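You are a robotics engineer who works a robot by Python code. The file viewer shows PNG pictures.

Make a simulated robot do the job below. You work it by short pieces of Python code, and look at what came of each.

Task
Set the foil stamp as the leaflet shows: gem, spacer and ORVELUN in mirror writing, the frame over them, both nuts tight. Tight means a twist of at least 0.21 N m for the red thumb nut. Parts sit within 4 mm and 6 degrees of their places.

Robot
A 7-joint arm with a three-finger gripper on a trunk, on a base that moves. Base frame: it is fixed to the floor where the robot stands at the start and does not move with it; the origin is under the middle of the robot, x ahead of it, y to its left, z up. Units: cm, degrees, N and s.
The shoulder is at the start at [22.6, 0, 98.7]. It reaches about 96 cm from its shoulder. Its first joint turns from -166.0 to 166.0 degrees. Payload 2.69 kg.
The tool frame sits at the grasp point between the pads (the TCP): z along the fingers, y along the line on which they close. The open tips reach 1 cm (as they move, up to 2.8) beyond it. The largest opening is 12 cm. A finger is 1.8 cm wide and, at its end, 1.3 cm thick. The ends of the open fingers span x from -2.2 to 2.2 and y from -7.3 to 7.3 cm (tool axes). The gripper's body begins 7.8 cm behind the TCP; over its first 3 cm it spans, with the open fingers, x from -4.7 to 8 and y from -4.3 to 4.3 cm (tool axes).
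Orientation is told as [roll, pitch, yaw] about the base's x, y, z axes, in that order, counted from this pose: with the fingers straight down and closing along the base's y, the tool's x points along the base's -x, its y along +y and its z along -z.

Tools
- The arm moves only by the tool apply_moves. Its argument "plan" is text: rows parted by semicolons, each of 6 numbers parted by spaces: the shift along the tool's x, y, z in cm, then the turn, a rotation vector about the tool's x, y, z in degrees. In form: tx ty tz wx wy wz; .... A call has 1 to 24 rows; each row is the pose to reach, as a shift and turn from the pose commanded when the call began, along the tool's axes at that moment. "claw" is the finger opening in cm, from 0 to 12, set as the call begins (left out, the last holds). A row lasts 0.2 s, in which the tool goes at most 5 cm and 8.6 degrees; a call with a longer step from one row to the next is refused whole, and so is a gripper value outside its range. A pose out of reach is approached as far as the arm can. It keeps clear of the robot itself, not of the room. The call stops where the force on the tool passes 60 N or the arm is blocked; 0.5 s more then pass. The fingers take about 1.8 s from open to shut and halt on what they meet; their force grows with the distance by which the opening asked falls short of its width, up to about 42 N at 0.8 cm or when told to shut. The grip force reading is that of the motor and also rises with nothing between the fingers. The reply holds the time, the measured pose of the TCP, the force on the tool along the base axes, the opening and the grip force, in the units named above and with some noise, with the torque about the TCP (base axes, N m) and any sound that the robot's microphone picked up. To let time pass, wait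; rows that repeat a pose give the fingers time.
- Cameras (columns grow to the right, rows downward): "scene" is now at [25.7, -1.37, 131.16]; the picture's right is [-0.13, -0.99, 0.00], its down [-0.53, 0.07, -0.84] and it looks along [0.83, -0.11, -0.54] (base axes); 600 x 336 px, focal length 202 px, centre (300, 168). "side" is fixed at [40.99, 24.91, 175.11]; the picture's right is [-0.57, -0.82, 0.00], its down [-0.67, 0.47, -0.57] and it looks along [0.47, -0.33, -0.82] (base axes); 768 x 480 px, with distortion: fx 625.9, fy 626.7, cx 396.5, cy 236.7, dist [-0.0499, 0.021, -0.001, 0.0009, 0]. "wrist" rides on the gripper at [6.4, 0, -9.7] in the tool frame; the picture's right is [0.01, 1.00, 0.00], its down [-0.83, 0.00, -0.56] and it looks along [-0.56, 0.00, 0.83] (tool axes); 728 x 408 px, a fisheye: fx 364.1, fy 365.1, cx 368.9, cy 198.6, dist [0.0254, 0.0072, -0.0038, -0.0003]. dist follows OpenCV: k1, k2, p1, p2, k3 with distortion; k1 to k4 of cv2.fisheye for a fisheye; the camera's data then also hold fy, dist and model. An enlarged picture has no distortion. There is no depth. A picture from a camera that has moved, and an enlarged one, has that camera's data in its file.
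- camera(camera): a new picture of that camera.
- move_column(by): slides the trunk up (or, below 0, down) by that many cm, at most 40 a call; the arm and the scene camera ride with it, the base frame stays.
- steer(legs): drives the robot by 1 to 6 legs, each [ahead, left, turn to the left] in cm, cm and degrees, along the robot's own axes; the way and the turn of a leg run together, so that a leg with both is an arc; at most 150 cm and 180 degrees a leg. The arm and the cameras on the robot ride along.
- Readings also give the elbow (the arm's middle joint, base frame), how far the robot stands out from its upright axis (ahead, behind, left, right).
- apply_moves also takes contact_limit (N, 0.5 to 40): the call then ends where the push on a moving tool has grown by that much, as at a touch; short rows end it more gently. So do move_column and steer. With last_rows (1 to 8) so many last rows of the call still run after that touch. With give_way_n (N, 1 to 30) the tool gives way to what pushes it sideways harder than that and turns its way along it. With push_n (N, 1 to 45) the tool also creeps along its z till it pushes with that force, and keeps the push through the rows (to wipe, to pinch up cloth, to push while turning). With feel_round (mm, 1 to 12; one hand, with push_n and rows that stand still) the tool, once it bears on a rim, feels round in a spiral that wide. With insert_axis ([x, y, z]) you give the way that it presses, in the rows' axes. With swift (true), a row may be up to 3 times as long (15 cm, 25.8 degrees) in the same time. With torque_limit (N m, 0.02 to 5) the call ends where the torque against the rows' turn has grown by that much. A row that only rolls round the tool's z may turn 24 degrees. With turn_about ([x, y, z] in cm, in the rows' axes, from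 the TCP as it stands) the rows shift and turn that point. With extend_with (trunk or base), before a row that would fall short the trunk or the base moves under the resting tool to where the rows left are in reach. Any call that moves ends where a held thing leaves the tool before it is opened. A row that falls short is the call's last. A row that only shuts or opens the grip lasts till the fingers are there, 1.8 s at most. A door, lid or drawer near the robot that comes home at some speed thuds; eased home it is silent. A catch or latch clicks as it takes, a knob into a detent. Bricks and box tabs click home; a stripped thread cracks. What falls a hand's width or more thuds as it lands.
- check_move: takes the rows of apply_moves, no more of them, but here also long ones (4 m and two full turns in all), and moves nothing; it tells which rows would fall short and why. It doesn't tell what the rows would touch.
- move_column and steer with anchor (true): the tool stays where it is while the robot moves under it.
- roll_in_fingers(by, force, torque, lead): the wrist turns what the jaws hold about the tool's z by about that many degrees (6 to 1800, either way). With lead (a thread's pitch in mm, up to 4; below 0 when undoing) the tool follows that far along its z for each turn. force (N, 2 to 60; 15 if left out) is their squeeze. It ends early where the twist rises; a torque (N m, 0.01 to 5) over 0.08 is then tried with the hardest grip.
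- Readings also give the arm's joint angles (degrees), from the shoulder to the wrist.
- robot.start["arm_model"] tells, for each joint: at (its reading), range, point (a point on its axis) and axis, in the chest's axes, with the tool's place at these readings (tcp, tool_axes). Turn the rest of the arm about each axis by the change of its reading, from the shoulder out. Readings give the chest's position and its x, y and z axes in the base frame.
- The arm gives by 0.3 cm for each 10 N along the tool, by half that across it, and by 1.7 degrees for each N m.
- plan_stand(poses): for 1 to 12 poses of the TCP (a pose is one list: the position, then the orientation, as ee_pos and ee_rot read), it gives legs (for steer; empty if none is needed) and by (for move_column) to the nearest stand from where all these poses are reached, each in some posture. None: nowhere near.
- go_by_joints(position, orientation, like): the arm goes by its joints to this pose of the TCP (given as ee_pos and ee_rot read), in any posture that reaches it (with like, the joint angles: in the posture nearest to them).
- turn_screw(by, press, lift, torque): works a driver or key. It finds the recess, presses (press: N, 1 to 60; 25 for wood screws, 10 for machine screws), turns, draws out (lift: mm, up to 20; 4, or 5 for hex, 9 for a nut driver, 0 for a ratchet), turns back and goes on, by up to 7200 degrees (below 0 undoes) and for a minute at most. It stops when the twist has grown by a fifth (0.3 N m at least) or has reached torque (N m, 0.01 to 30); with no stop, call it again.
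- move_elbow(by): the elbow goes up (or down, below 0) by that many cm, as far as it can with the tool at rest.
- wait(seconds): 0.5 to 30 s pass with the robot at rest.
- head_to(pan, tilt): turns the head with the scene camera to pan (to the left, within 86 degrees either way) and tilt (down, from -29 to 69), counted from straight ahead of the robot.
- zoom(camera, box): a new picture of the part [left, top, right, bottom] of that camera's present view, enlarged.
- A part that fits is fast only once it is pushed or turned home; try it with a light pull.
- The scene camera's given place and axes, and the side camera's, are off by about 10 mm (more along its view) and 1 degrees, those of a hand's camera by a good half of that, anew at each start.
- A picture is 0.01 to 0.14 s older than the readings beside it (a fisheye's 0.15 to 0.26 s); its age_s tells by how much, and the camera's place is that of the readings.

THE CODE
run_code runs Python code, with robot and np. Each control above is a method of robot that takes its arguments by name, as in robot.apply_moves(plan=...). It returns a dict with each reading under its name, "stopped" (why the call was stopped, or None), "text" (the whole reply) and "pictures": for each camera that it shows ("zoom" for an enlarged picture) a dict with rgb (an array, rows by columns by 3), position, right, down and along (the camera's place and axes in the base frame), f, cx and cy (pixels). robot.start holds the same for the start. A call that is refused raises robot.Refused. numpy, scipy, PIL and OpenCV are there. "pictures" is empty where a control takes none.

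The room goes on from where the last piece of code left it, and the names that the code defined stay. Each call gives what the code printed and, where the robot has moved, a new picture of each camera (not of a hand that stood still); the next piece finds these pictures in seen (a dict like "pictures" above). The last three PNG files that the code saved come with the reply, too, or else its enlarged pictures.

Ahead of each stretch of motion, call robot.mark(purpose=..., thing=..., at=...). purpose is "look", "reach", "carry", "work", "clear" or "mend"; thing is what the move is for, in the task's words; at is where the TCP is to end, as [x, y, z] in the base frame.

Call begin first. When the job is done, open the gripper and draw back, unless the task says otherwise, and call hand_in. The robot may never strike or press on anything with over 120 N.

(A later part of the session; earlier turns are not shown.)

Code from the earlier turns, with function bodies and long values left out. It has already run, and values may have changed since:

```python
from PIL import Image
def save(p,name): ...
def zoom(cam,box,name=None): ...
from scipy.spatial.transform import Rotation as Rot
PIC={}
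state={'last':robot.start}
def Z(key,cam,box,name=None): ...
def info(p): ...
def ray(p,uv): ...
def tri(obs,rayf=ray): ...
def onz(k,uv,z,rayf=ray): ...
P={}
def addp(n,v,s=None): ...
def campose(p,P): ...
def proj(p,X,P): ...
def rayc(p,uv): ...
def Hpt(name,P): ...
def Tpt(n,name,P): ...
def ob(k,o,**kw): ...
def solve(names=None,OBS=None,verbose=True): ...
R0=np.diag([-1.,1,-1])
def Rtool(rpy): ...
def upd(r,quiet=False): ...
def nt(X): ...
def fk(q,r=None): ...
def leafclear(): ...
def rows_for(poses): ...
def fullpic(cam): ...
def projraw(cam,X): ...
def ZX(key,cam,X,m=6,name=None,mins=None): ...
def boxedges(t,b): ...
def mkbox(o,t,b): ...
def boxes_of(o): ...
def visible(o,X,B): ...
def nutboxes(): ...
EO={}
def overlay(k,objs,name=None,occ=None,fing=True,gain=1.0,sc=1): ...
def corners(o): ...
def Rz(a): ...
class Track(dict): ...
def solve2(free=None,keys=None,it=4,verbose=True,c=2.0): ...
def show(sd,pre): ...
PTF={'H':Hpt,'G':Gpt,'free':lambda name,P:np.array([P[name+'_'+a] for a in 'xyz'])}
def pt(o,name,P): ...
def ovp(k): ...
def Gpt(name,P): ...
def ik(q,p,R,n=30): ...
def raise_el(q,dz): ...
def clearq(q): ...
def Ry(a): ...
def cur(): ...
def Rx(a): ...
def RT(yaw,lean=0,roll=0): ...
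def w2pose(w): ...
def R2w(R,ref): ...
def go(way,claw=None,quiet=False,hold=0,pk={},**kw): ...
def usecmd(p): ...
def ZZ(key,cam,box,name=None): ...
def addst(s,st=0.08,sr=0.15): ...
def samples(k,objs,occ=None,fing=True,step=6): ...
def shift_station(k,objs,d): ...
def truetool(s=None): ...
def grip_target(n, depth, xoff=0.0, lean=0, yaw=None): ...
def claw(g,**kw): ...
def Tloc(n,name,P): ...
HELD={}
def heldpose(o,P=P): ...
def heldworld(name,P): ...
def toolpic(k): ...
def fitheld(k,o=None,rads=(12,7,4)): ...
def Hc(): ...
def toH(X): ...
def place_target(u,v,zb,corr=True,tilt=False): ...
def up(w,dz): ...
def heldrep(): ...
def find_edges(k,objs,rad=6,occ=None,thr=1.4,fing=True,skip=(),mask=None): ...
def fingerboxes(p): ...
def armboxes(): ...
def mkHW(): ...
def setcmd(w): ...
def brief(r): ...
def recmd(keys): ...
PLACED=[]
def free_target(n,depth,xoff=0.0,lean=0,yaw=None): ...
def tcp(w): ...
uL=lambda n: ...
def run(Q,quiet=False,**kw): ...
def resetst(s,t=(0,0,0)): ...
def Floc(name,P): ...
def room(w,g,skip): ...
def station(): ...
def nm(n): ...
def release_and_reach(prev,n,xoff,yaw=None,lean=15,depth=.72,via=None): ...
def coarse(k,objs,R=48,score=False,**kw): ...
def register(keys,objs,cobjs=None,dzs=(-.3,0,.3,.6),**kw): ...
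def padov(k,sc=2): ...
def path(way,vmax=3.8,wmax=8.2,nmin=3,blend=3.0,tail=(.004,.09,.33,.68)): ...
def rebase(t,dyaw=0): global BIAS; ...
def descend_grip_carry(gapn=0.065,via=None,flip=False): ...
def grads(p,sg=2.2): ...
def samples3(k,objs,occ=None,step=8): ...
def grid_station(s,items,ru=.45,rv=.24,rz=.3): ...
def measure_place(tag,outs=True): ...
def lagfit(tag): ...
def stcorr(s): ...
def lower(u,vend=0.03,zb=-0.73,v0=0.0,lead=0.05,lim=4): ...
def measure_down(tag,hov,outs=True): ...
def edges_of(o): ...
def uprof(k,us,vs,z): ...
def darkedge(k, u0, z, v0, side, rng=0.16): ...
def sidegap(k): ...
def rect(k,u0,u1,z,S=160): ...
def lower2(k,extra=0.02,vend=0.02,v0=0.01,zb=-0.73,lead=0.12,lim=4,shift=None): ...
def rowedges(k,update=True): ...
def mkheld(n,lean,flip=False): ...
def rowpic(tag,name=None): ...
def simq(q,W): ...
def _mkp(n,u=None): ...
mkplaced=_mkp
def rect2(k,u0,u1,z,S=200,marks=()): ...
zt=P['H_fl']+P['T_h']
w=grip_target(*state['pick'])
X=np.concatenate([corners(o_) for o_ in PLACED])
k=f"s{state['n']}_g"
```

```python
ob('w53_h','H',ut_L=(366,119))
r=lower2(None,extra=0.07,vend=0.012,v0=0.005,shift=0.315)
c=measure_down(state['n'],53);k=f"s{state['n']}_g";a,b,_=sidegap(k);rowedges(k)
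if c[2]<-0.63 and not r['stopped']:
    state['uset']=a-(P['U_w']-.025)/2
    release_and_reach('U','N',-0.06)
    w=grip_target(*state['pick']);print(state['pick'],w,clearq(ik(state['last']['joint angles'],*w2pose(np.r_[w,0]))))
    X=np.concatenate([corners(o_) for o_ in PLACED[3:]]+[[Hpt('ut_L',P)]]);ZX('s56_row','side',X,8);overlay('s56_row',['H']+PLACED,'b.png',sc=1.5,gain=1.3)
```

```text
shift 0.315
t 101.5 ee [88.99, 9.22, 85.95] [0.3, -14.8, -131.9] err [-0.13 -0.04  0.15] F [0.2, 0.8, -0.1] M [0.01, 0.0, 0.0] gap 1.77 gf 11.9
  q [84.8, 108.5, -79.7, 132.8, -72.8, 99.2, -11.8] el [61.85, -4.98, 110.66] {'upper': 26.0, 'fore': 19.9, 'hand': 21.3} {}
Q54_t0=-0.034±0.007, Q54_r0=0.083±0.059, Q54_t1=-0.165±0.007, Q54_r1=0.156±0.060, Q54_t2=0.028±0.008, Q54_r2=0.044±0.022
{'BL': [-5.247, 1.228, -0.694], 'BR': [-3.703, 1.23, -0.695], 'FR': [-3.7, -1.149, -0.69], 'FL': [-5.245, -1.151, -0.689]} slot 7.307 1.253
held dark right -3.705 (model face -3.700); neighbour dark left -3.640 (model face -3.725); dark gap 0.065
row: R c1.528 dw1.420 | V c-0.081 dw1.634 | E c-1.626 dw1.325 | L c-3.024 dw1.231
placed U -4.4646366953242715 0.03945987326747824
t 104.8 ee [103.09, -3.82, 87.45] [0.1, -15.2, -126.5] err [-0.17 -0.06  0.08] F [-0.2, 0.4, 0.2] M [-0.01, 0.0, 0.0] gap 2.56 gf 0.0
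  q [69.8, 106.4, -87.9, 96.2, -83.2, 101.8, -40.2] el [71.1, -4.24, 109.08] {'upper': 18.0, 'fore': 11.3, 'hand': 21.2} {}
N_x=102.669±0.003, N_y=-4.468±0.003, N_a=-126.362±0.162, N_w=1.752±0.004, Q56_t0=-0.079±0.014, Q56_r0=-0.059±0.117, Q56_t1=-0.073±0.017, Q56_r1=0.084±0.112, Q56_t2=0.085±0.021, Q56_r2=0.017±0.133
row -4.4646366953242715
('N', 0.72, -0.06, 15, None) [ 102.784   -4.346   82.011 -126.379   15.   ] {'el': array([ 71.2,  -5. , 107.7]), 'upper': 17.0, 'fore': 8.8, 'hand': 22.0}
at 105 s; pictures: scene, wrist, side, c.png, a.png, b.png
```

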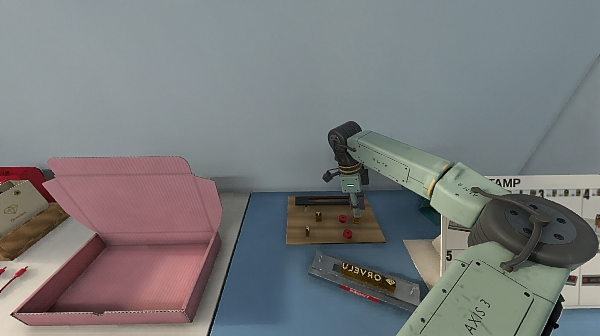

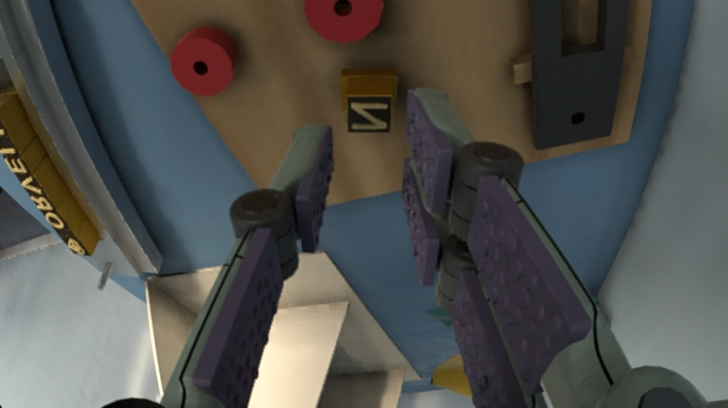

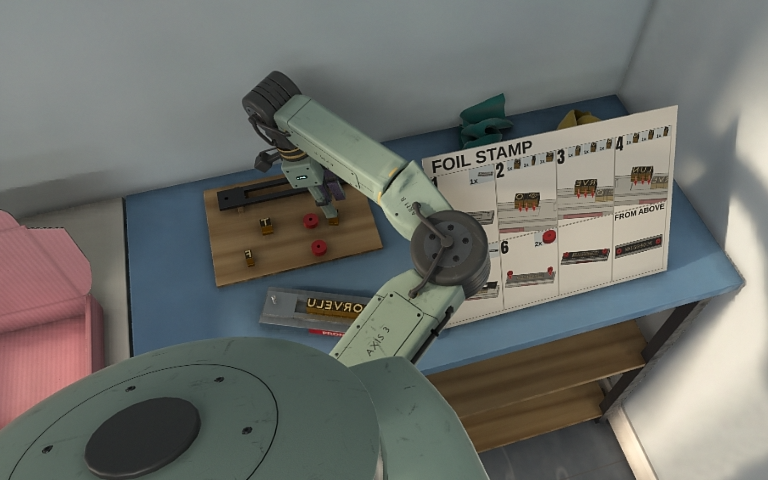

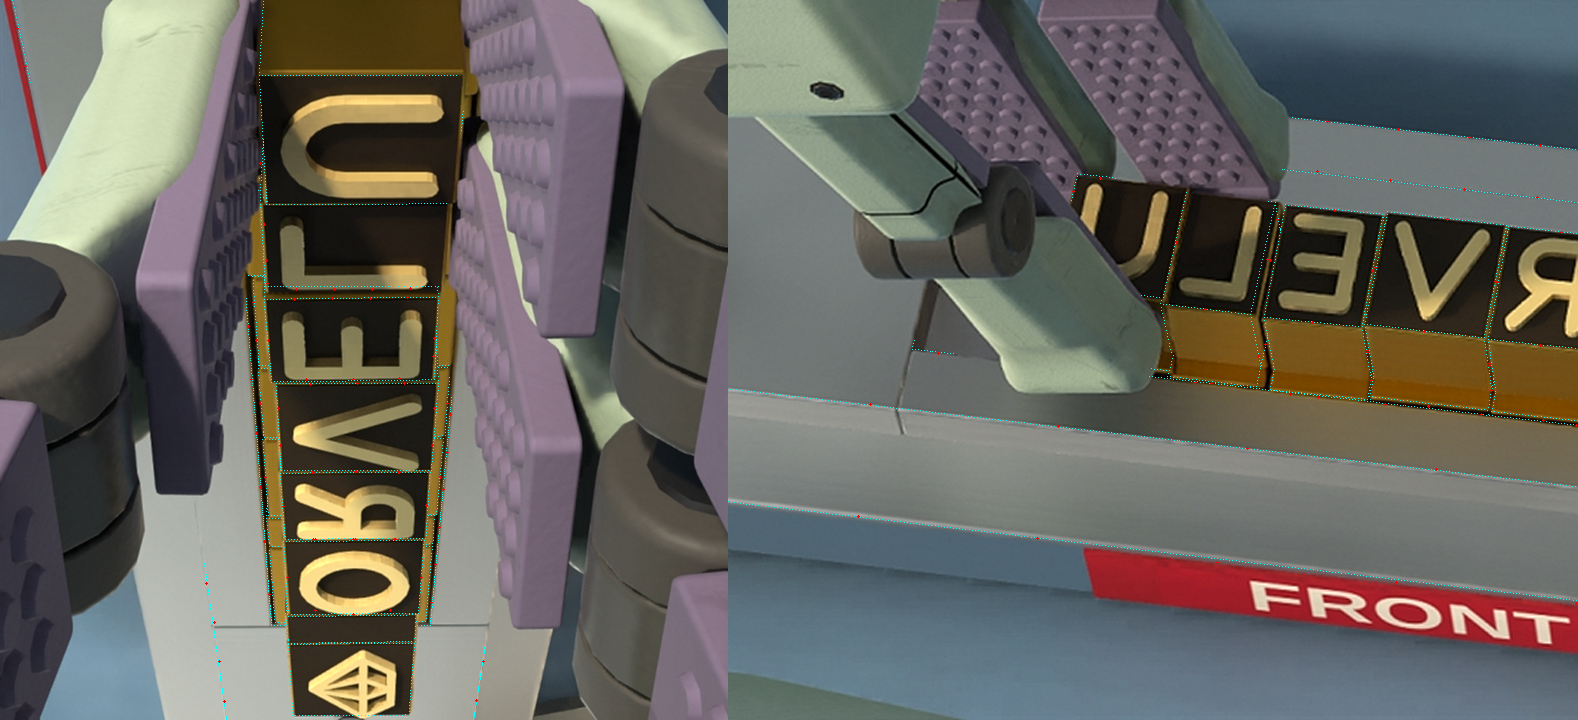

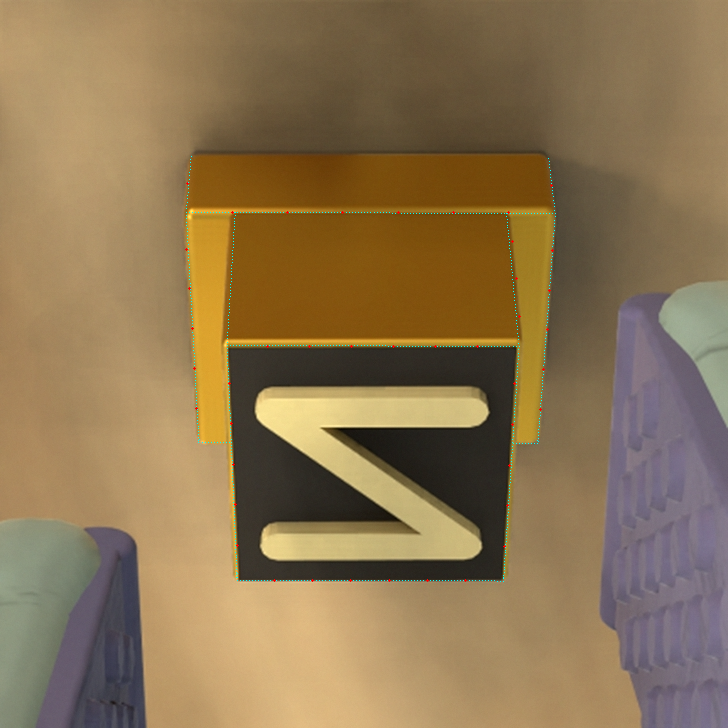

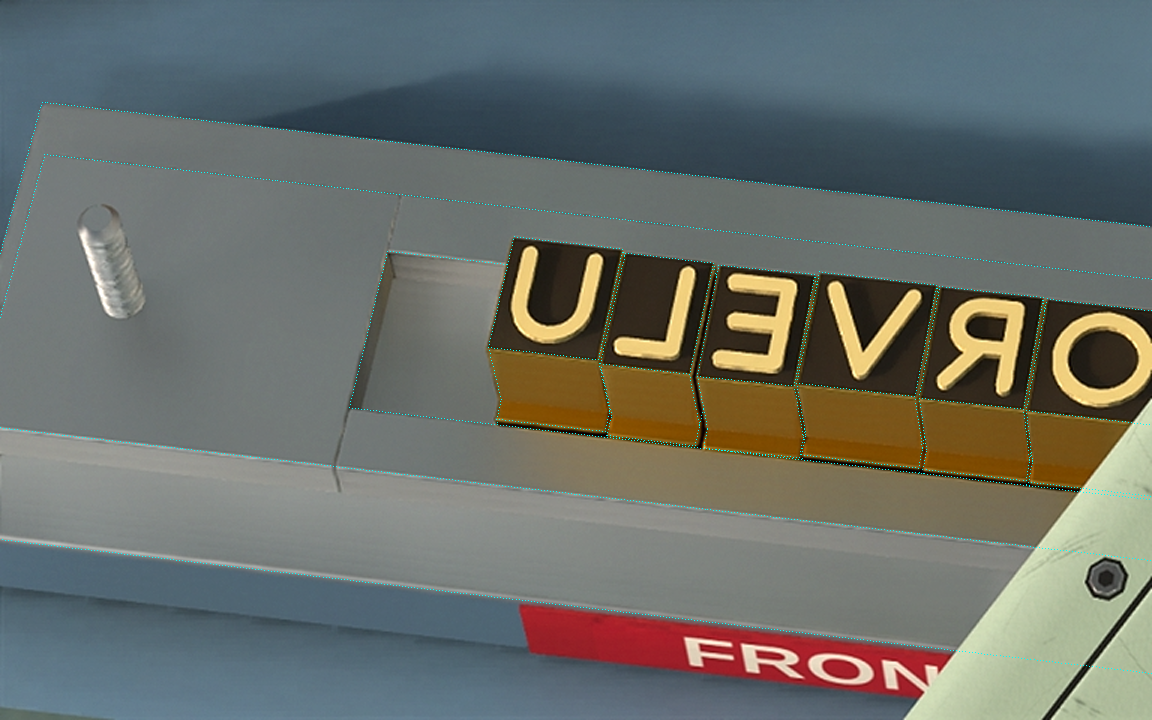

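```python
ZZ('w56_fr','wrist',[505,0,660,160]);ZZ('w56_nut','wrist',[160,0,395,110])
zt=P['H_fl']+P['T_h'];print('U left',darkedge('s56_row',uL('U')+.02,zt,.02,-1))
descend_grip_carry(0.08);k=f"s{state['n']}_g";rowedges(k);sidegap(k)
```

```text
U left -5.251983666912495
t 107.3 ee [103.22, -3.75, 84.77] [0.1, -15.1, -126.5] err [-0.12 -0.07  0.08] F [-0.7, 0.2, -0.2] M [0.0, -0.04, -0.03] gap 1.8 gf 12.5
  q [69.6, 104.6, -90.1, 97.3, -85.1, 99.9, -39.1] el [71.34, -4.9, 108.04] {'upper': 17.1, 'fore': 10.6, 'hand': 22.0} {'mean force': [-0.2, -0.17, -0.13]}
t 110.2 ee [90.37, 10.45, 87.36] [0.1, -14.9, -131.7] err [ 0.01 -0.11  0.35] F [-0.1, 0.5, -1.0] M [-0.03, -0.01, -0.02] gap 1.8 gf 12.1
  q [81.6, 110.1, -78.8, 131.1, -70.4, 99.6, -10.3] el [63.75, -4.64, 111.49] {'upper': 25.0, 'fore': 20.2, 'hand': 22.9} {}
N#h n 33 t [-0.167 -0.007  2.519] r [-0.039  0.368  0.156] sd [0.01 0.   0.02 0.17 0.13 0.21]
w59_h n37 med0.38; w59_i n69 med0.61; s59_g n87 med0.53; c59_g n84 med0.60; w59_g@ n33 med0.69
U#p_u=-4.464±0.008, U#p_v=0.016±0.009, U#p_a=0.328±0.657, Q59_t0=0.017±0.008, Q59_r0=0.008±0.076, Q59_t1=-0.095±0.007, Q59_r1=-0.013±0.082, Q59_t2=0.019±0.008, Q59_r2=0.229±0.023
{'BL': [-7.312, 1.271, 0.602], 'BR': [-5.561, 1.28, 0.592], 'FR': [-5.549, -1.099, 0.596], 'FL': [-7.301, -1.108, 0.606]} slot 7.307 1.253
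neighbour left face -5.236
row: V c-0.081 dw1.634 | E c-1.628 dw1.320 | L c-3.024 dw1.221 | U c-4.486 dw1.540
held dark right -5.572 (model face -5.542); neighbour dark left -5.253 (model face -5.258); dark gap 0.318
at 110 s; pictures: scene, wrist, side, a.png, b.png
```

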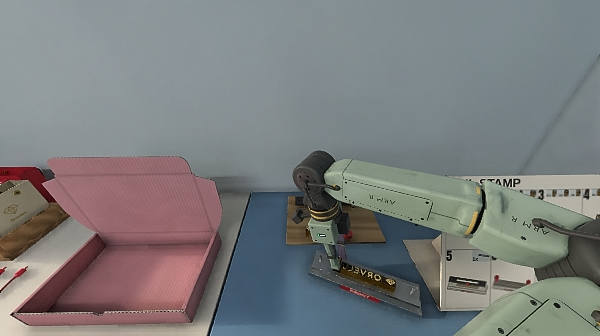

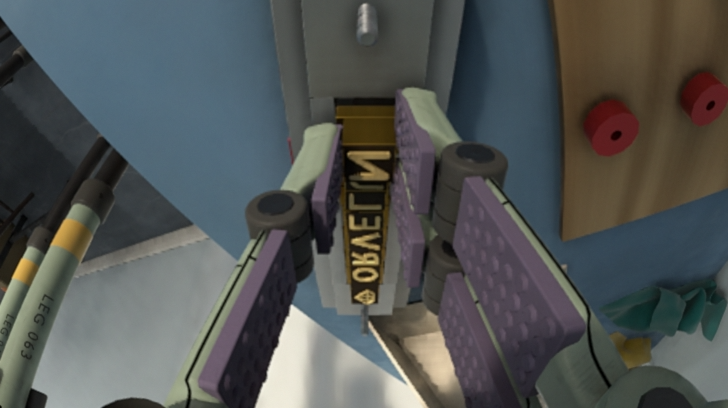

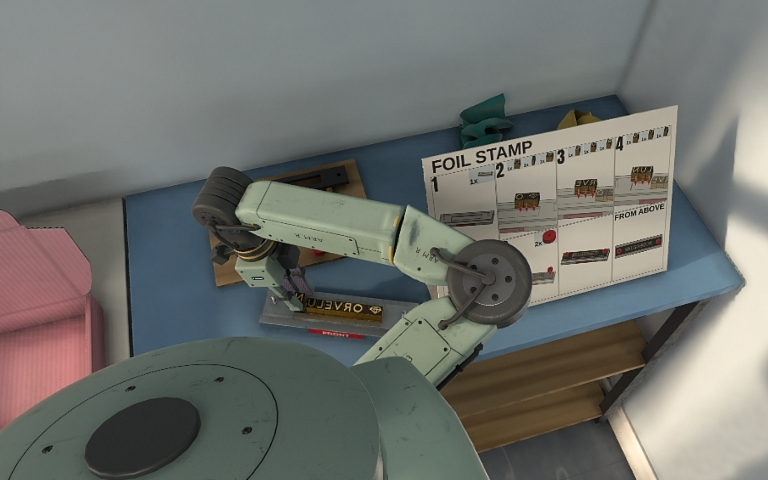

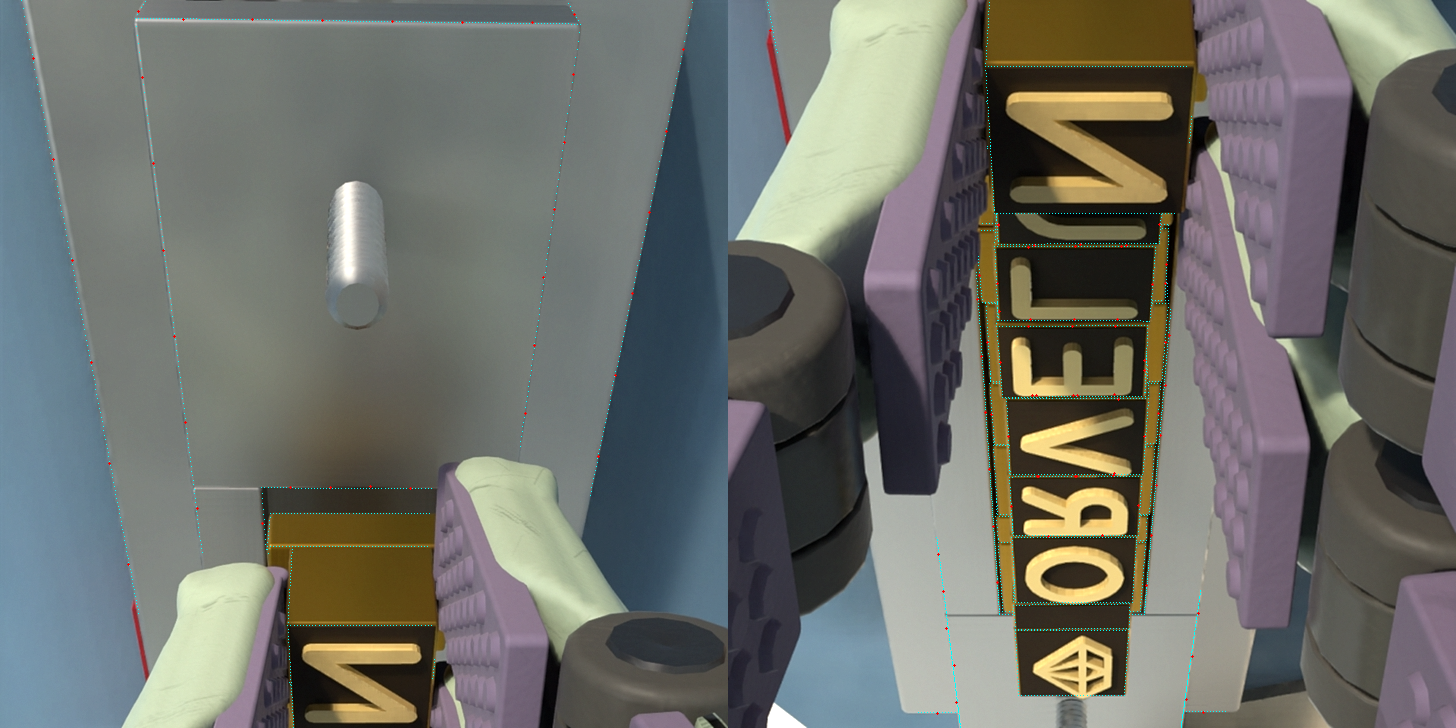

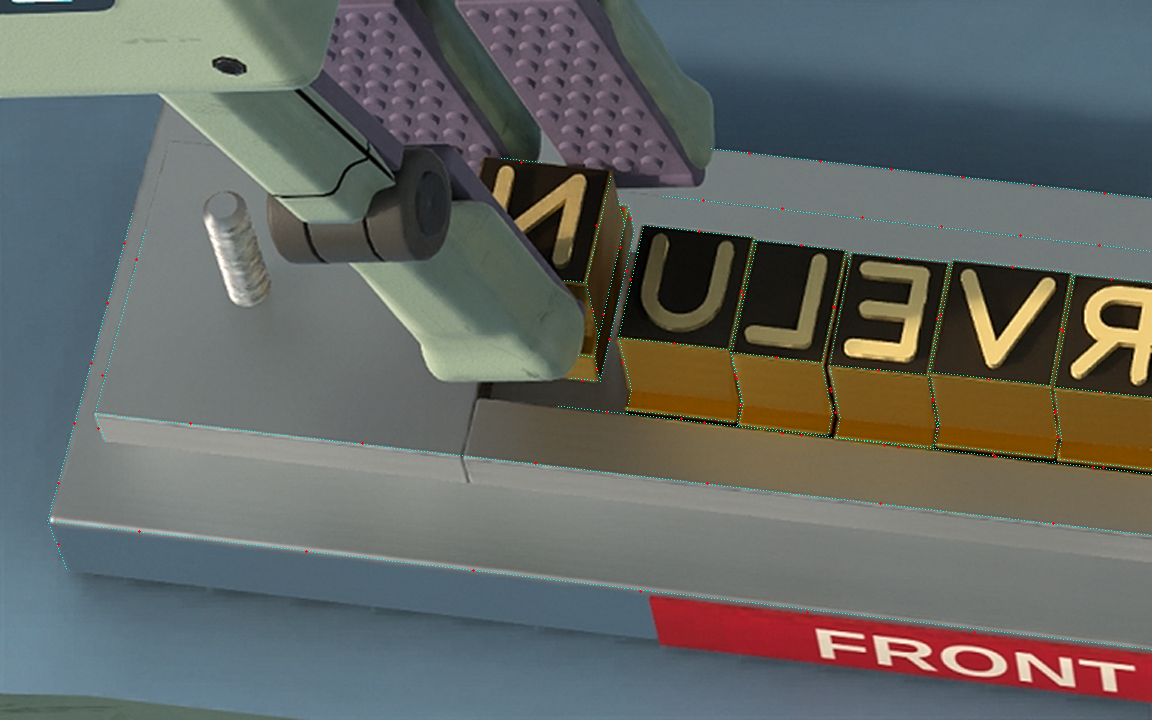

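```python
ob('w59_h','H',ut_L=(357,303))
r=lower2(None,extra=0.0,vend=0.01,v0=0.005,shift=0.15,lead=0)
c=measure_down(state['n'],59);k=f"s{state['n']}_g";a,b,_=sidegap(k);rowedges(k)
find_edges('w56_fr',['FRM'],rad=6,occ=['N'])
Image.fromarray(np.hstack([overlay('w56_fr',['FRM'],gain=1.6),np.asarray(PIC['w56_nut']['rgb'])])).save('a.png')
for uv in[(160,560),(720,347)]: print('wall',nt(onz('w10_fr',uv,79.95,rayc)))
for uv in[(5,705),(720,415)]: print('wall',nt(onz('w2_fr',uv,79.95,rayc)))
```

```text
shift 0.15
t 112.0 ee [90.15, 10.37, 85.85] [0.1, -14.8, -132.2] err [-0.05 -0.12  0.17] F [-1.6, -0.5, 0.3] M [0.02, 0.03, 0.01] gap 1.8 gf 12.8
  q [81.6, 109.3, -80.7, 131.9, -72.1, 98.5, -9.6] el [64.0, -4.84, 111.01] {'upper': 24.6, 'fore': 19.7, 'hand': 22.9} {}
Q60_t0=0.030±0.005, Q60_r0=0.039±0.057, Q60_t1=-0.125±0.005, Q60_r1=-0.064±0.059, Q60_t2=0.086±0.006, Q60_r2=0.051±0.022
{'BL': [-7.14, 1.226, -0.66], 'BR': [-5.388, 1.221, -0.671], 'FR': [-5.396, -1.158, -0.667], 'FL': [-7.147, -1.153, -0.655]} slot 7.307 1.253
held dark right -5.372 (model face -5.377); neighbour dark left -5.248 (model face -5.258); dark gap 0.124
row: V c-0.076 dw1.624 | E c-1.631 dw1.320 | L c-3.024 dw1.231 | U c-4.486 dw1.525
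wall [115.915  28.338  79.95 ]
wall [114.907  47.351  79.95 ]
wall [115.452  15.367  79.95 ]
wall [114.709  41.671  79.95 ]
at 112 s; pictures: scene, wrist, side, c.png, a.png
```

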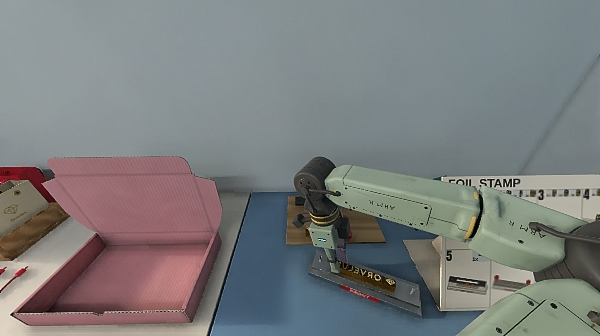

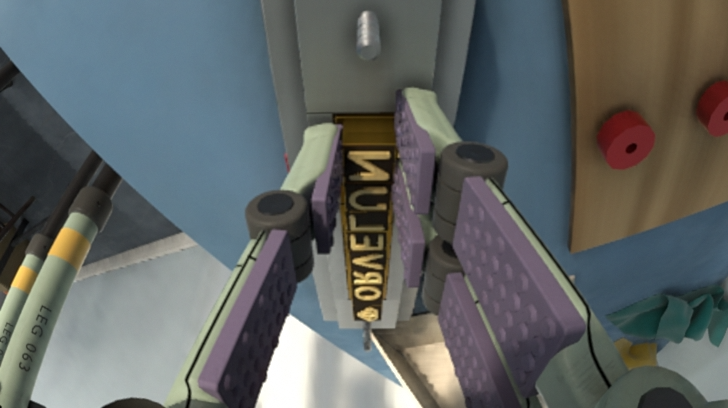

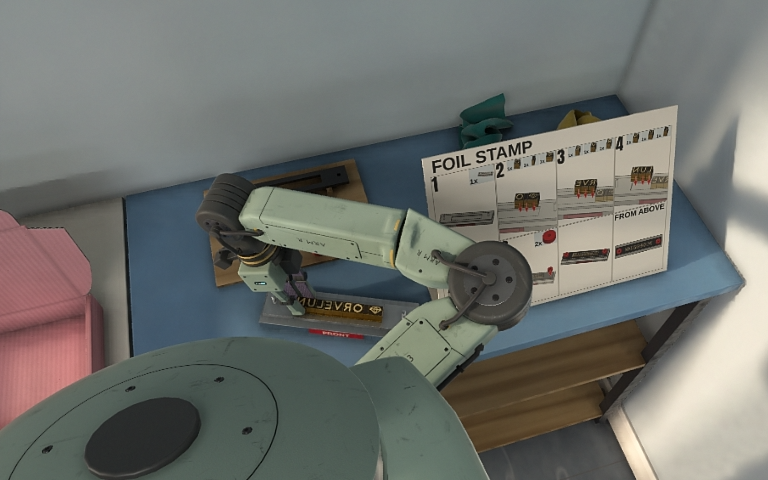

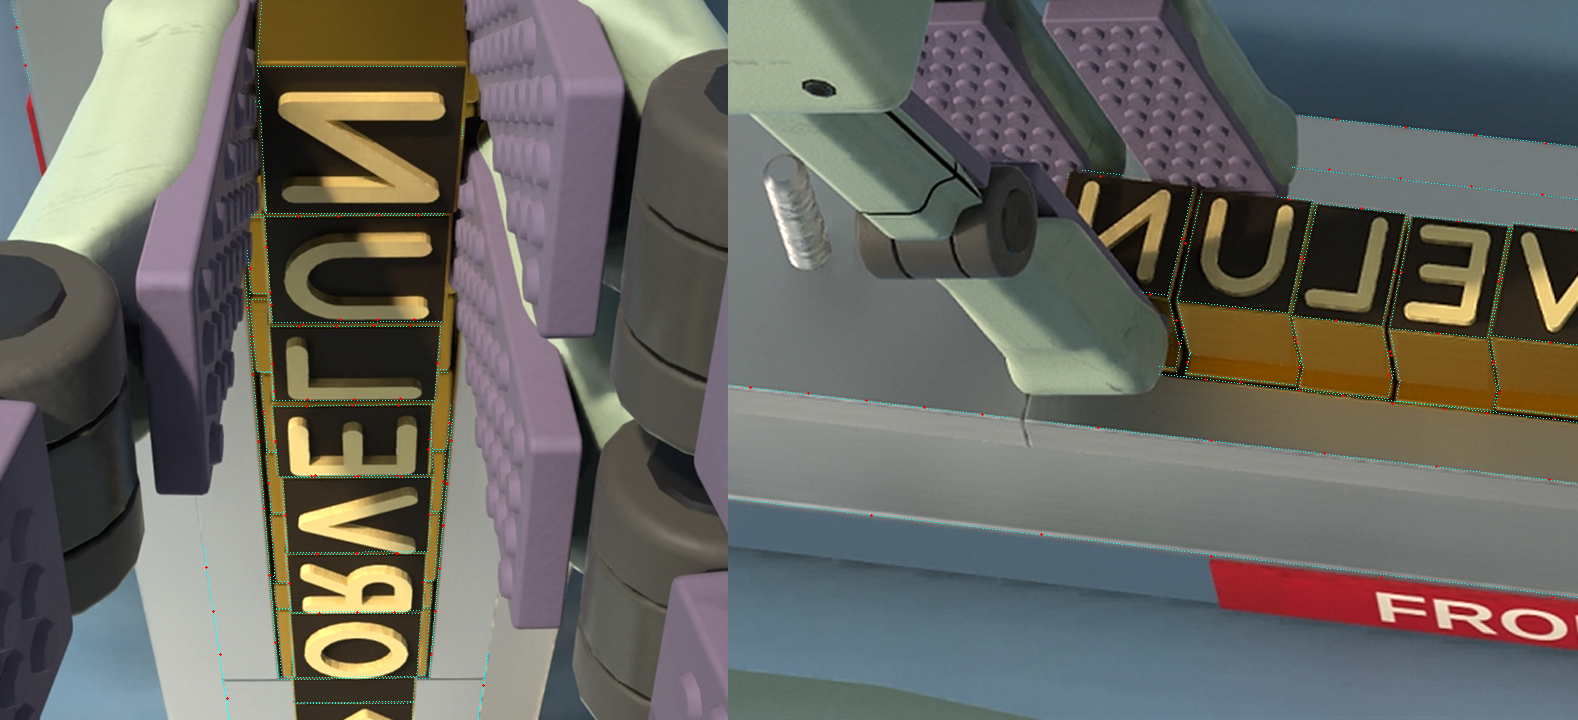

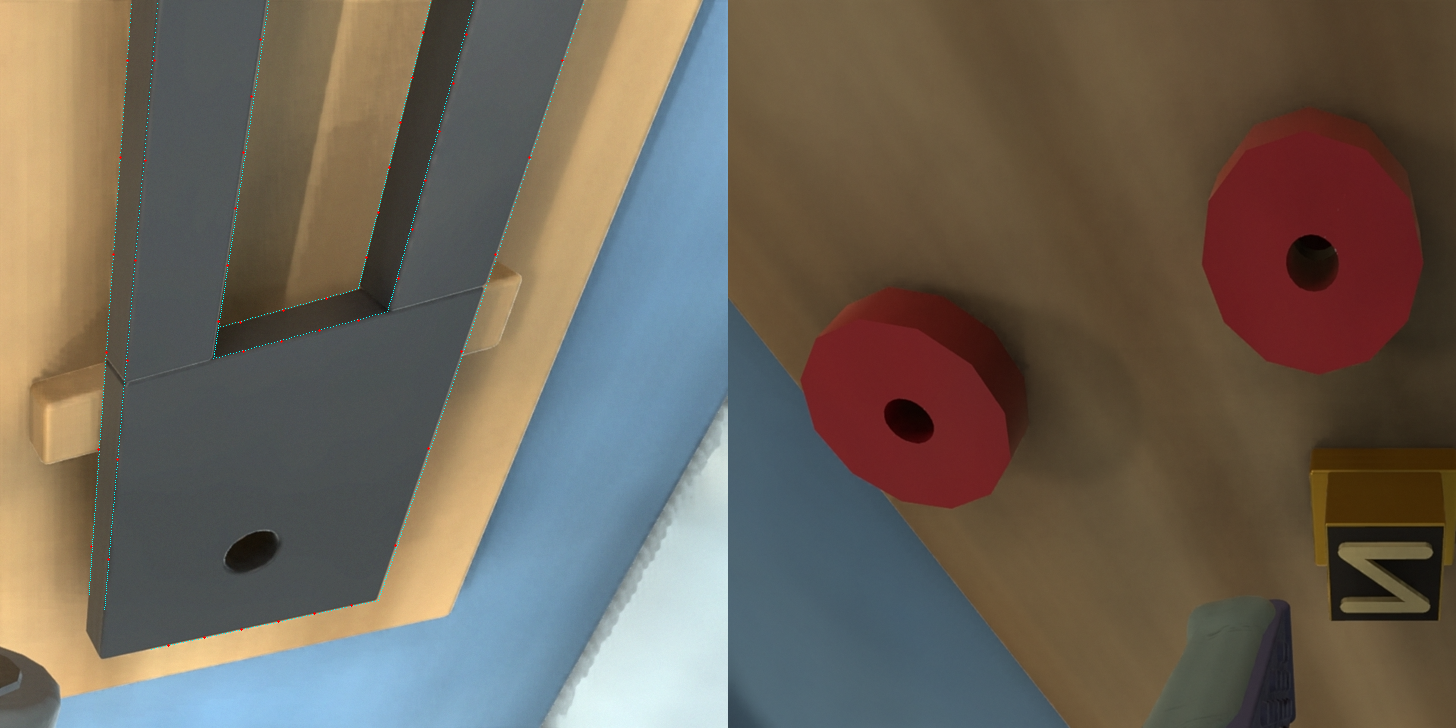

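```python
ob('w56_fr','FRM',ut_R=(251,551));ob('w6_fr','FRM',ut_R=(106,511));ob('w2_fr','FRM',ut_R=(130,519))
ob('w56_nut','free',nut1=(181,421),nut2=(584,263))
sd=solve2(free=lambda n:n.startswith(('K_','nut')),verbose=False);show(sd,['K_','nut'])
print('hole dia',np.linalg.norm(onz('w56_fr',(223,558),P['K_z'],rayc)-onz('w56_fr',(280,544),P['K_z'],rayc)))
print('stud dia',np.linalg.norm(onz('w59_h',(327,295),P['H_z']+2.15,rayc)-onz('w59_h',(390,295),P['H_z']+2.15,rayc)),'tip',np.linalg.norm(onz('w59_h',(336,303),P['H_z']+2.4,rayc)-onz('w59_h',(379,303),P['H_z']+2.4,rayc)))
state['uset']=-5.372-(P['N_w']-.025)/2
mkplaced('N')
robot.mark(purpose='clear',thing='letter N',at=tcp(up(cur(),6)))
r=claw(2.8,quiet=True)
wf=np.array([P['K_x'],P['K_y'],P['K_z']-0.6,P['K_a'],0,0])
robot.mark(purpose='reach',thing='frame',at=tcp(wf))
r=go([up(cur(),6),up(wf,7.5),up(wf,2.8)],claw=5.3,pk=dict(blend=3))
t=state['n'];ZZ(f'w{t}_a','wrist',[250,0,490,150]);ZZ(f'w{t}_b','wrist',[280,140,460,340]);s=station()
Image.fromarray(np.hstack([overlay(f'w{t}_a',['FRM','TT'],gain=1.6),overlay(f'w{t}_b',['FRM'],gain=1.6)])).save('a.png')
```

```text
nut1_x=98.388±0.030, nut1_y=1.243±0.017, nut1_z=82.029±0.039, nut2_x=104.366±0.015, nut2_y=-0.561±0.014, nut2_z=82.012±0.029, K_x=113.919±0.006, K_y=-0.153±0.011, K_z=82.077±0.006, K_a=-109.097±0.030, K_pl=12.382±0.014, K_pw=2.096±0.003, K_sl=7.396±0.012, K_sw=1.023±0.003, K_h=0.728±0.005, K_st=10.794±0.020
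hole dia 0.7952977547851948
stud dia 0.6045877986813109 tip 0.4045579655883782
t 115.5 ee [114.02, -0.16, 87.17] [0.0, 0.1, -109.3] err [-0.03 -0.09  0.12] F [0.1, -0.1, 0.0] M [0.01, 0.01, 0.0] gap 5.27 gf 0.0
  q [57.6, 100.4, -84.6, 78.7, -80.7, 97.2, -61.0] el [78.35, -2.99, 105.45] {'upper': 12.2, 'fore': 10.4, 'hand': 28.4} {}
at 116 s; pictures: scene, wrist, side, a.png
```

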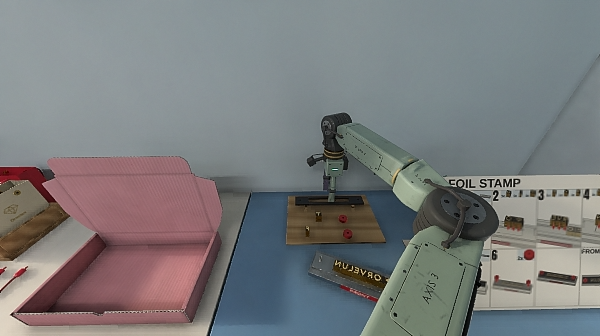

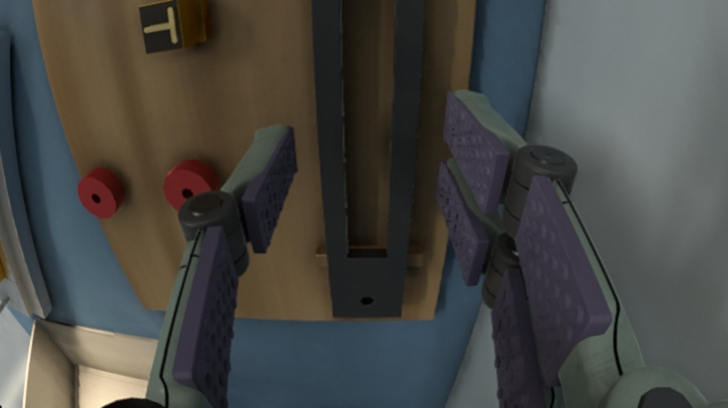

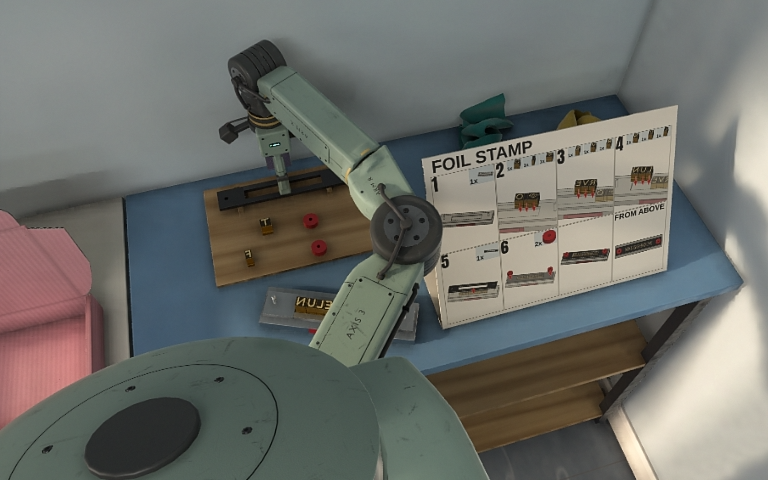

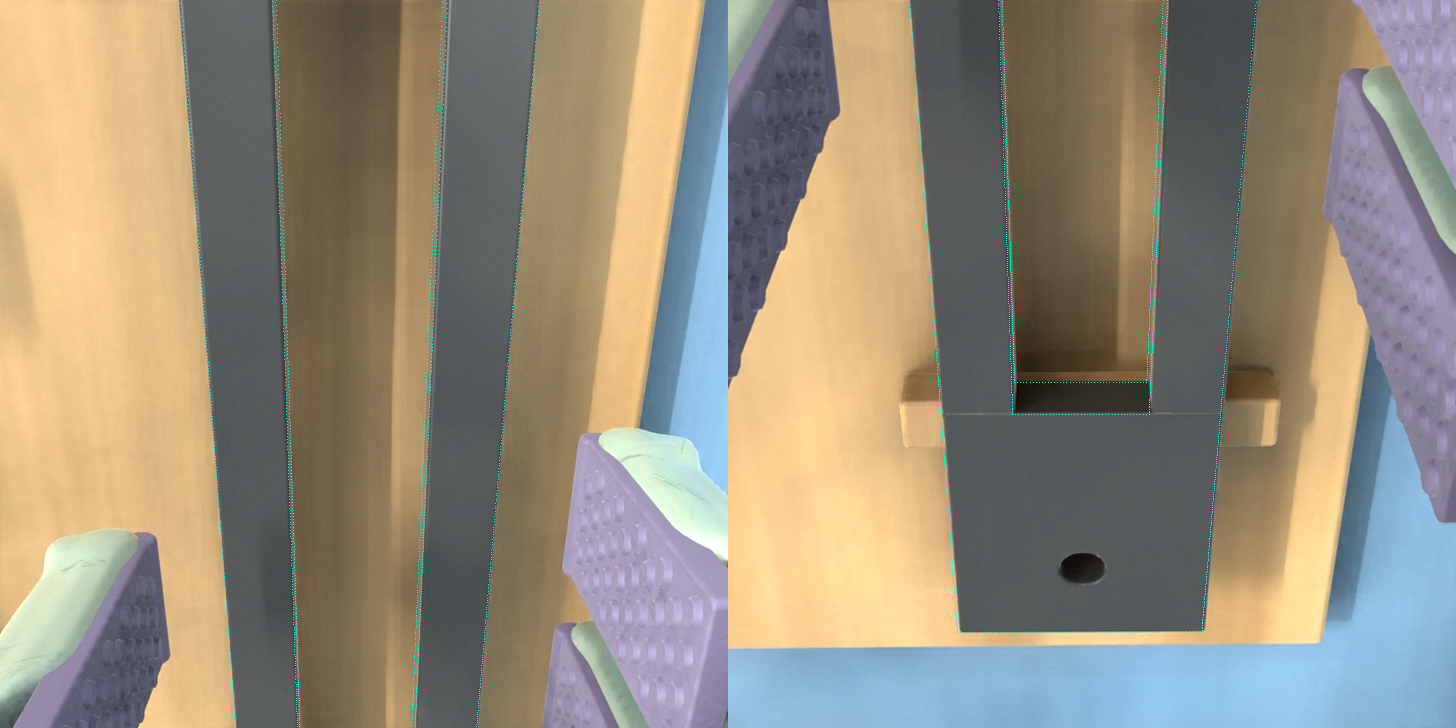

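```python
ka,kb=f'w{t}_a',f'w{t}_b';ob(kb,'FRM',ut_R=(354,568));ZZ(f'w{t}_c','wrist',[70,0,230,225])
for rad in(5,3):
    for k in(ka,kb): find_edges(k,['FRM'],rad=rad,skip=[('sb_BL','sb_BR'),('sb_FR','sb_FL'),('st_BL','st_BR'),('st_FR','st_FL')])
    find_edges(f'w{t}_c',['TT'],rad=rad+2)
    sd=solve2(free=lambda n:n.startswith((s+'_','K_')),verbose=False,it=3)
show(sd,[s+'_','K_'])
kk=toolpic(ka)
for uv,y in(((155,535),-1),((168,660),-1),((581,436),1),((564,570),1)):
    o_,d_=rayc(PIC[kk],uv);x={535:.85,660:-.85,436:2.15,570:.45}[uv[1]];print((o_+d_*(x-o_[0])/d_[0]).round(2),end=' ')
dt,dr=stcorr(s)
Rg=Rot.from_rotvec(-dr,degrees=True).as_matrix()@RT(P['K_a'])
w=np.r_[np.array([P['K_x'],P['K_y'],P['K_z']-0.60])-dt,R2w(Rg,-109)];print(w,clearq(ik(state['last']['joint angles'],*w2pose(w))))
r=go([up(w,1.4),w],pk=dict(vmax=.9,blend=.7,tail=(.3,.7)),contact_limit=6)
if not r['stopped']:
    station();r=run([cur(),cur()],claw=3.6)
    t=state['n'];ZZ(f'w{t}_a','wrist',[250,0,490,150]);ZZ(f'w{t}_b','wrist',[280,140,460,360]);s=station()
    Image.fromarray(np.hstack([overlay(f'w{t}_a',['FRM','TT'],gain=1.6),overlay(f'w{t}_b',['FRM'],gain=1.6)])).save('a.png')
    X=cur()[:3]+np.array([[3,3,1],[-3,-3,-1],[3,-3,0],[-3,3,0]]);ZX(f'c{t}','scene',X,2,mins=10);Image.fromarray(padov(f'c{t}')).save('b.png')
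```

```text
K_x=113.917±0.006, K_y=-0.152±0.011, K_z=82.078±0.005, K_a=-109.087±0.026, K_pl=12.386±0.013, K_pw=2.096±0.002, K_sl=7.393±0.012, K_sw=1.023±0.003, K_h=0.727±0.005, K_st=10.792±0.019, Q62_t0=-0.002±0.013, Q62_r0=0.036±0.061, Q62_t1=-0.138±0.010, Q62_r1=0.029±0.121, Q62_t2=0.028±0.011, Q62_r2=-0.123±0.037
[ 0.85 -2.68  2.8 ] [-0.85 -2.65  2.55] [2.15 2.65 2.77] [0.45 2.62 2.63] [ 113.92    -0.014   81.45  -108.964    0.024   -0.039] {'el': array([ 78.1,  -3.3, 104.2]), 'upper': 11.5, 'fore': 8.3, 'hand': 28.5}
t 117.2 ee [114.0, -0.14, 84.4] [0.0, 0.2, -109.3] err [-0.05 -0.21  0.18] F [0.0, -0.4, -0.1] M [0.01, 0.03, -0.05] gap 5.27 gf 0.0
  q [58.1, 98.4, -86.2, 80.4, -82.3, 95.1, -60.3] el [78.21, -3.12, 104.14] {'upper': 11.5, 'fore': 9.7, 'hand': 28.4} {}
t 118.3 ee [114.0, -0.14, 84.4] [0.0, 0.2, -109.3] err [-0.05 -0.21  0.18] F [-0.3, -0.6, -0.9] M [0.02, 0.02, 0.0] gap 4.18 gf 24.4
  q [58.0, 98.4, -86.2, 80.3, -82.3, 95.1, -60.3] el [78.21, -3.12, 104.14] {'upper': 11.5, 'fore': 9.8, 'hand': 28.4} {'mean force': [0.02, -0.01, -0.01]}
at 118 s; pictures: scene, wrist, side, a.png, b.png
```

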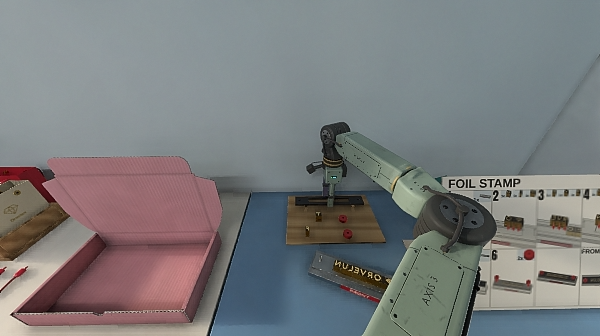

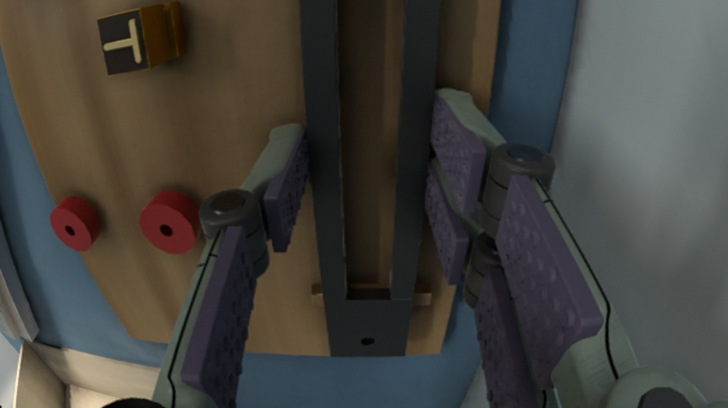

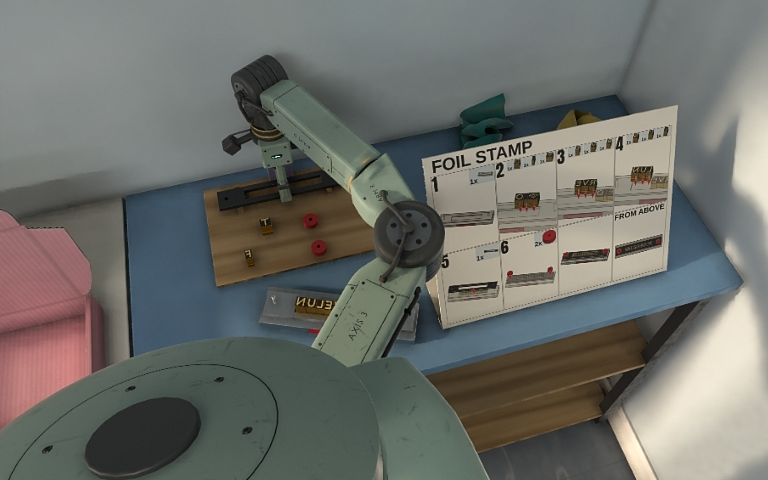

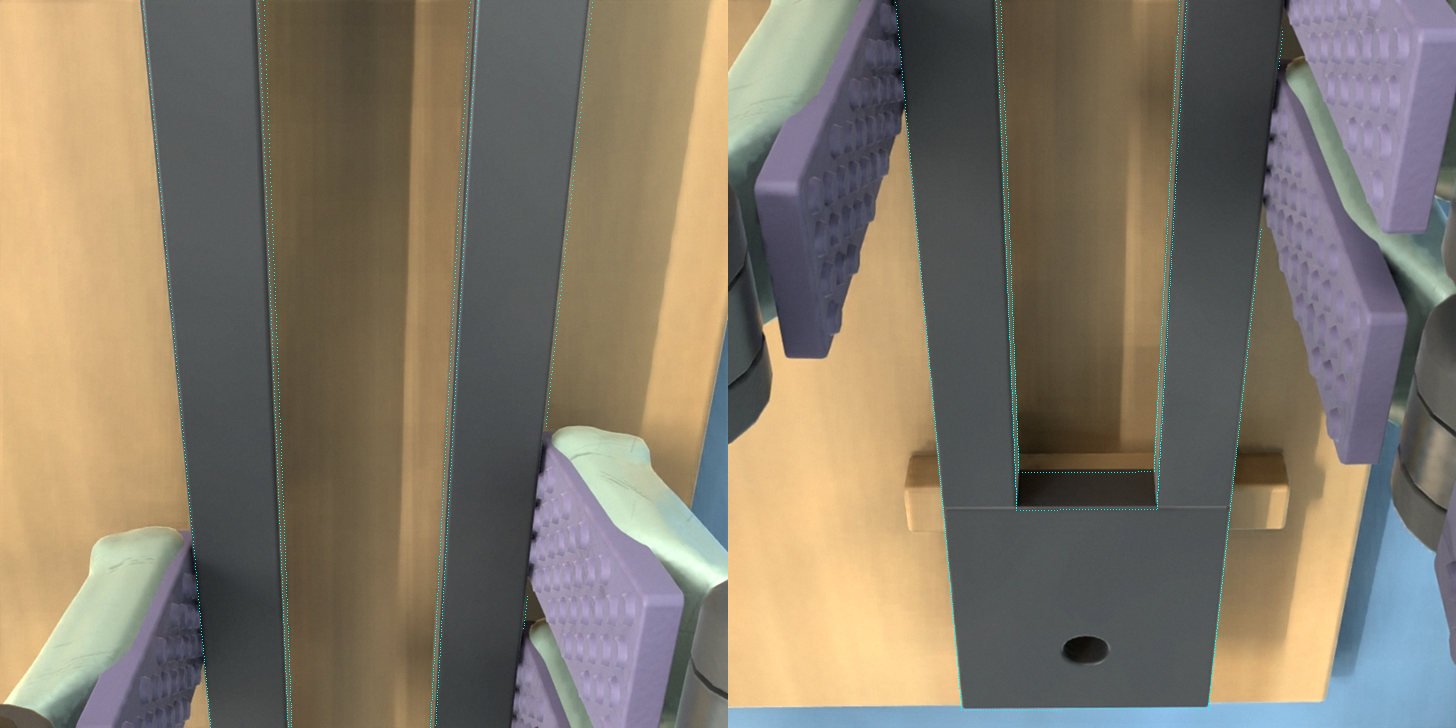

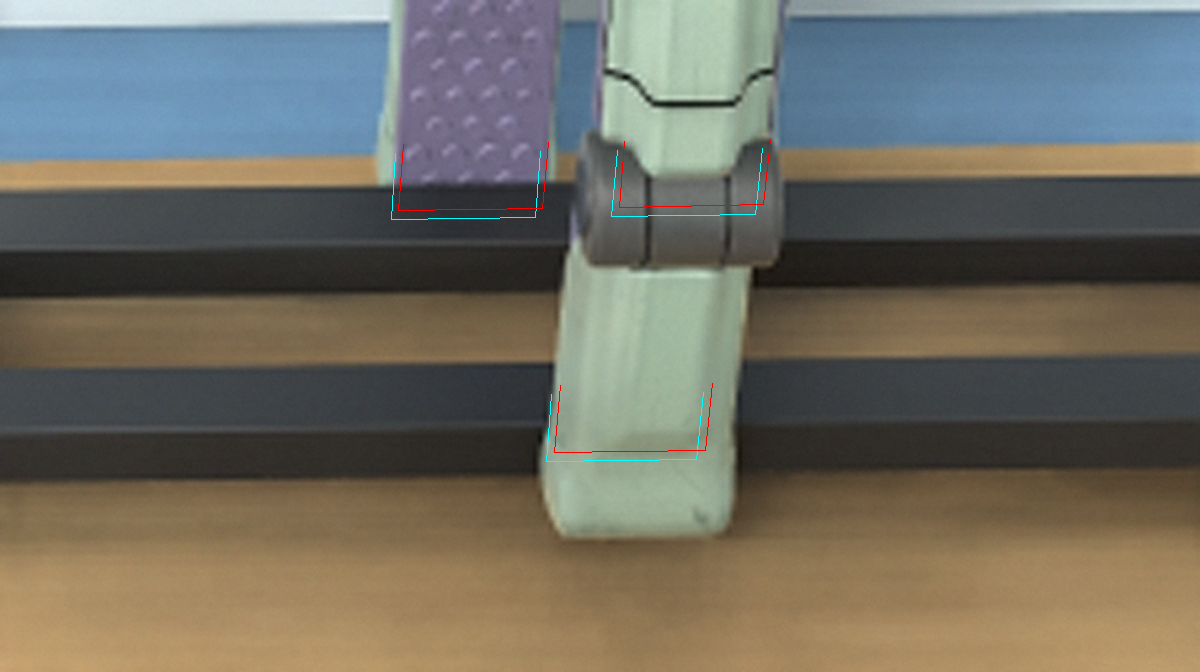

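```python
o='FRM#h';pT,R=truetool();tt=R.T@(np.array([P['K_x'],P['K_y'],P['K_z']])-pT)
HELD[o]=dict(R=R0.copy(),n='FRM',c=np.array([0,0,P['K_h']]))
for i in range(3): addp(f'{o}_t{i}',tt[i],[.1,.1,.06][i]);addp(f'{o}_r{i}',0,[.5,.7,.7][i])
def fh(name,P,o=o):
    t,R=heldpose(o,P);return t+R@Floc(name,P)
PTF[o]=fh;state['held']=o
SK=[('sb_BL','sb_BR'),('sb_FR','sb_FL'),('st_BL','st_BR'),('st_FR','st_FL')]
def fitframe(t):
    for k in EO:
        if k.endswith('@'): EO[k]=[e for e in EO[k] if e[0]!='FRM#h']
    ZZ(f'w{t}_a','wrist',[250,0,490,150]);ZZ(f'w{t}_b','wrist',[280,140,460,365]);ks=[toolpic(f'w{t}_a'),toolpic(f'w{t}_b')]
    for rad in(8,5,3):
        for k in ks: find_edges(k,['FRM#h'],rad=rad,skip=SK)
        sd=solve2(free=lambda n:n.startswith('FRM#h_'),keys=ks,verbose=False,it=3)
    show(sd,['FRM#h']);return ks
print(tt);fitframe(t)
wend=place_target(0,0,0,corr=False)
robot.mark(purpose='carry',thing='frame',at=tcp(wend))
r=go([up(cur(),3.5)],pk=dict(vmax=1.5))
ks=fitframe(state['n'])
Image.fromarray(np.hstack([overlay(k,[o],gain=1.6) for k in ks])).save('a.png')
```

```text
[-0.001  0.002  2.2  ]
FRM#h_t0=0.042±0.020, FRM#h_r0=0.009±0.294, FRM#h_t1=-0.015±0.003, FRM#h_r1=-0.054±0.071, FRM#h_t2=2.229±0.012, FRM#h_r2=0.117±0.028
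t 120.0 ee [113.89, -0.17, 87.85] [0.0, 0.1, -109.3] err [-0.16 -0.24  0.13] F [0.9, -0.3, -1.6] M [-0.01, 0.0, 0.01] gap 4.18 gf 25.1
  q [57.5, 101.0, -84.3, 78.6, -80.2, 97.7, -60.9] el [78.29, -2.77, 106.14] {'upper': 12.5, 'fore': 10.6, 'hand': 28.4} {}
FRM#h_t0=0.040±0.020, FRM#h_r0=0.002±0.295, FRM#h_t1=-0.016±0.003, FRM#h_r1=-0.053±0.071, FRM#h_t2=2.231±0.012, FRM#h_r2=0.103±0.027
at 120 s; pictures: scene, wrist, side, a.png
```

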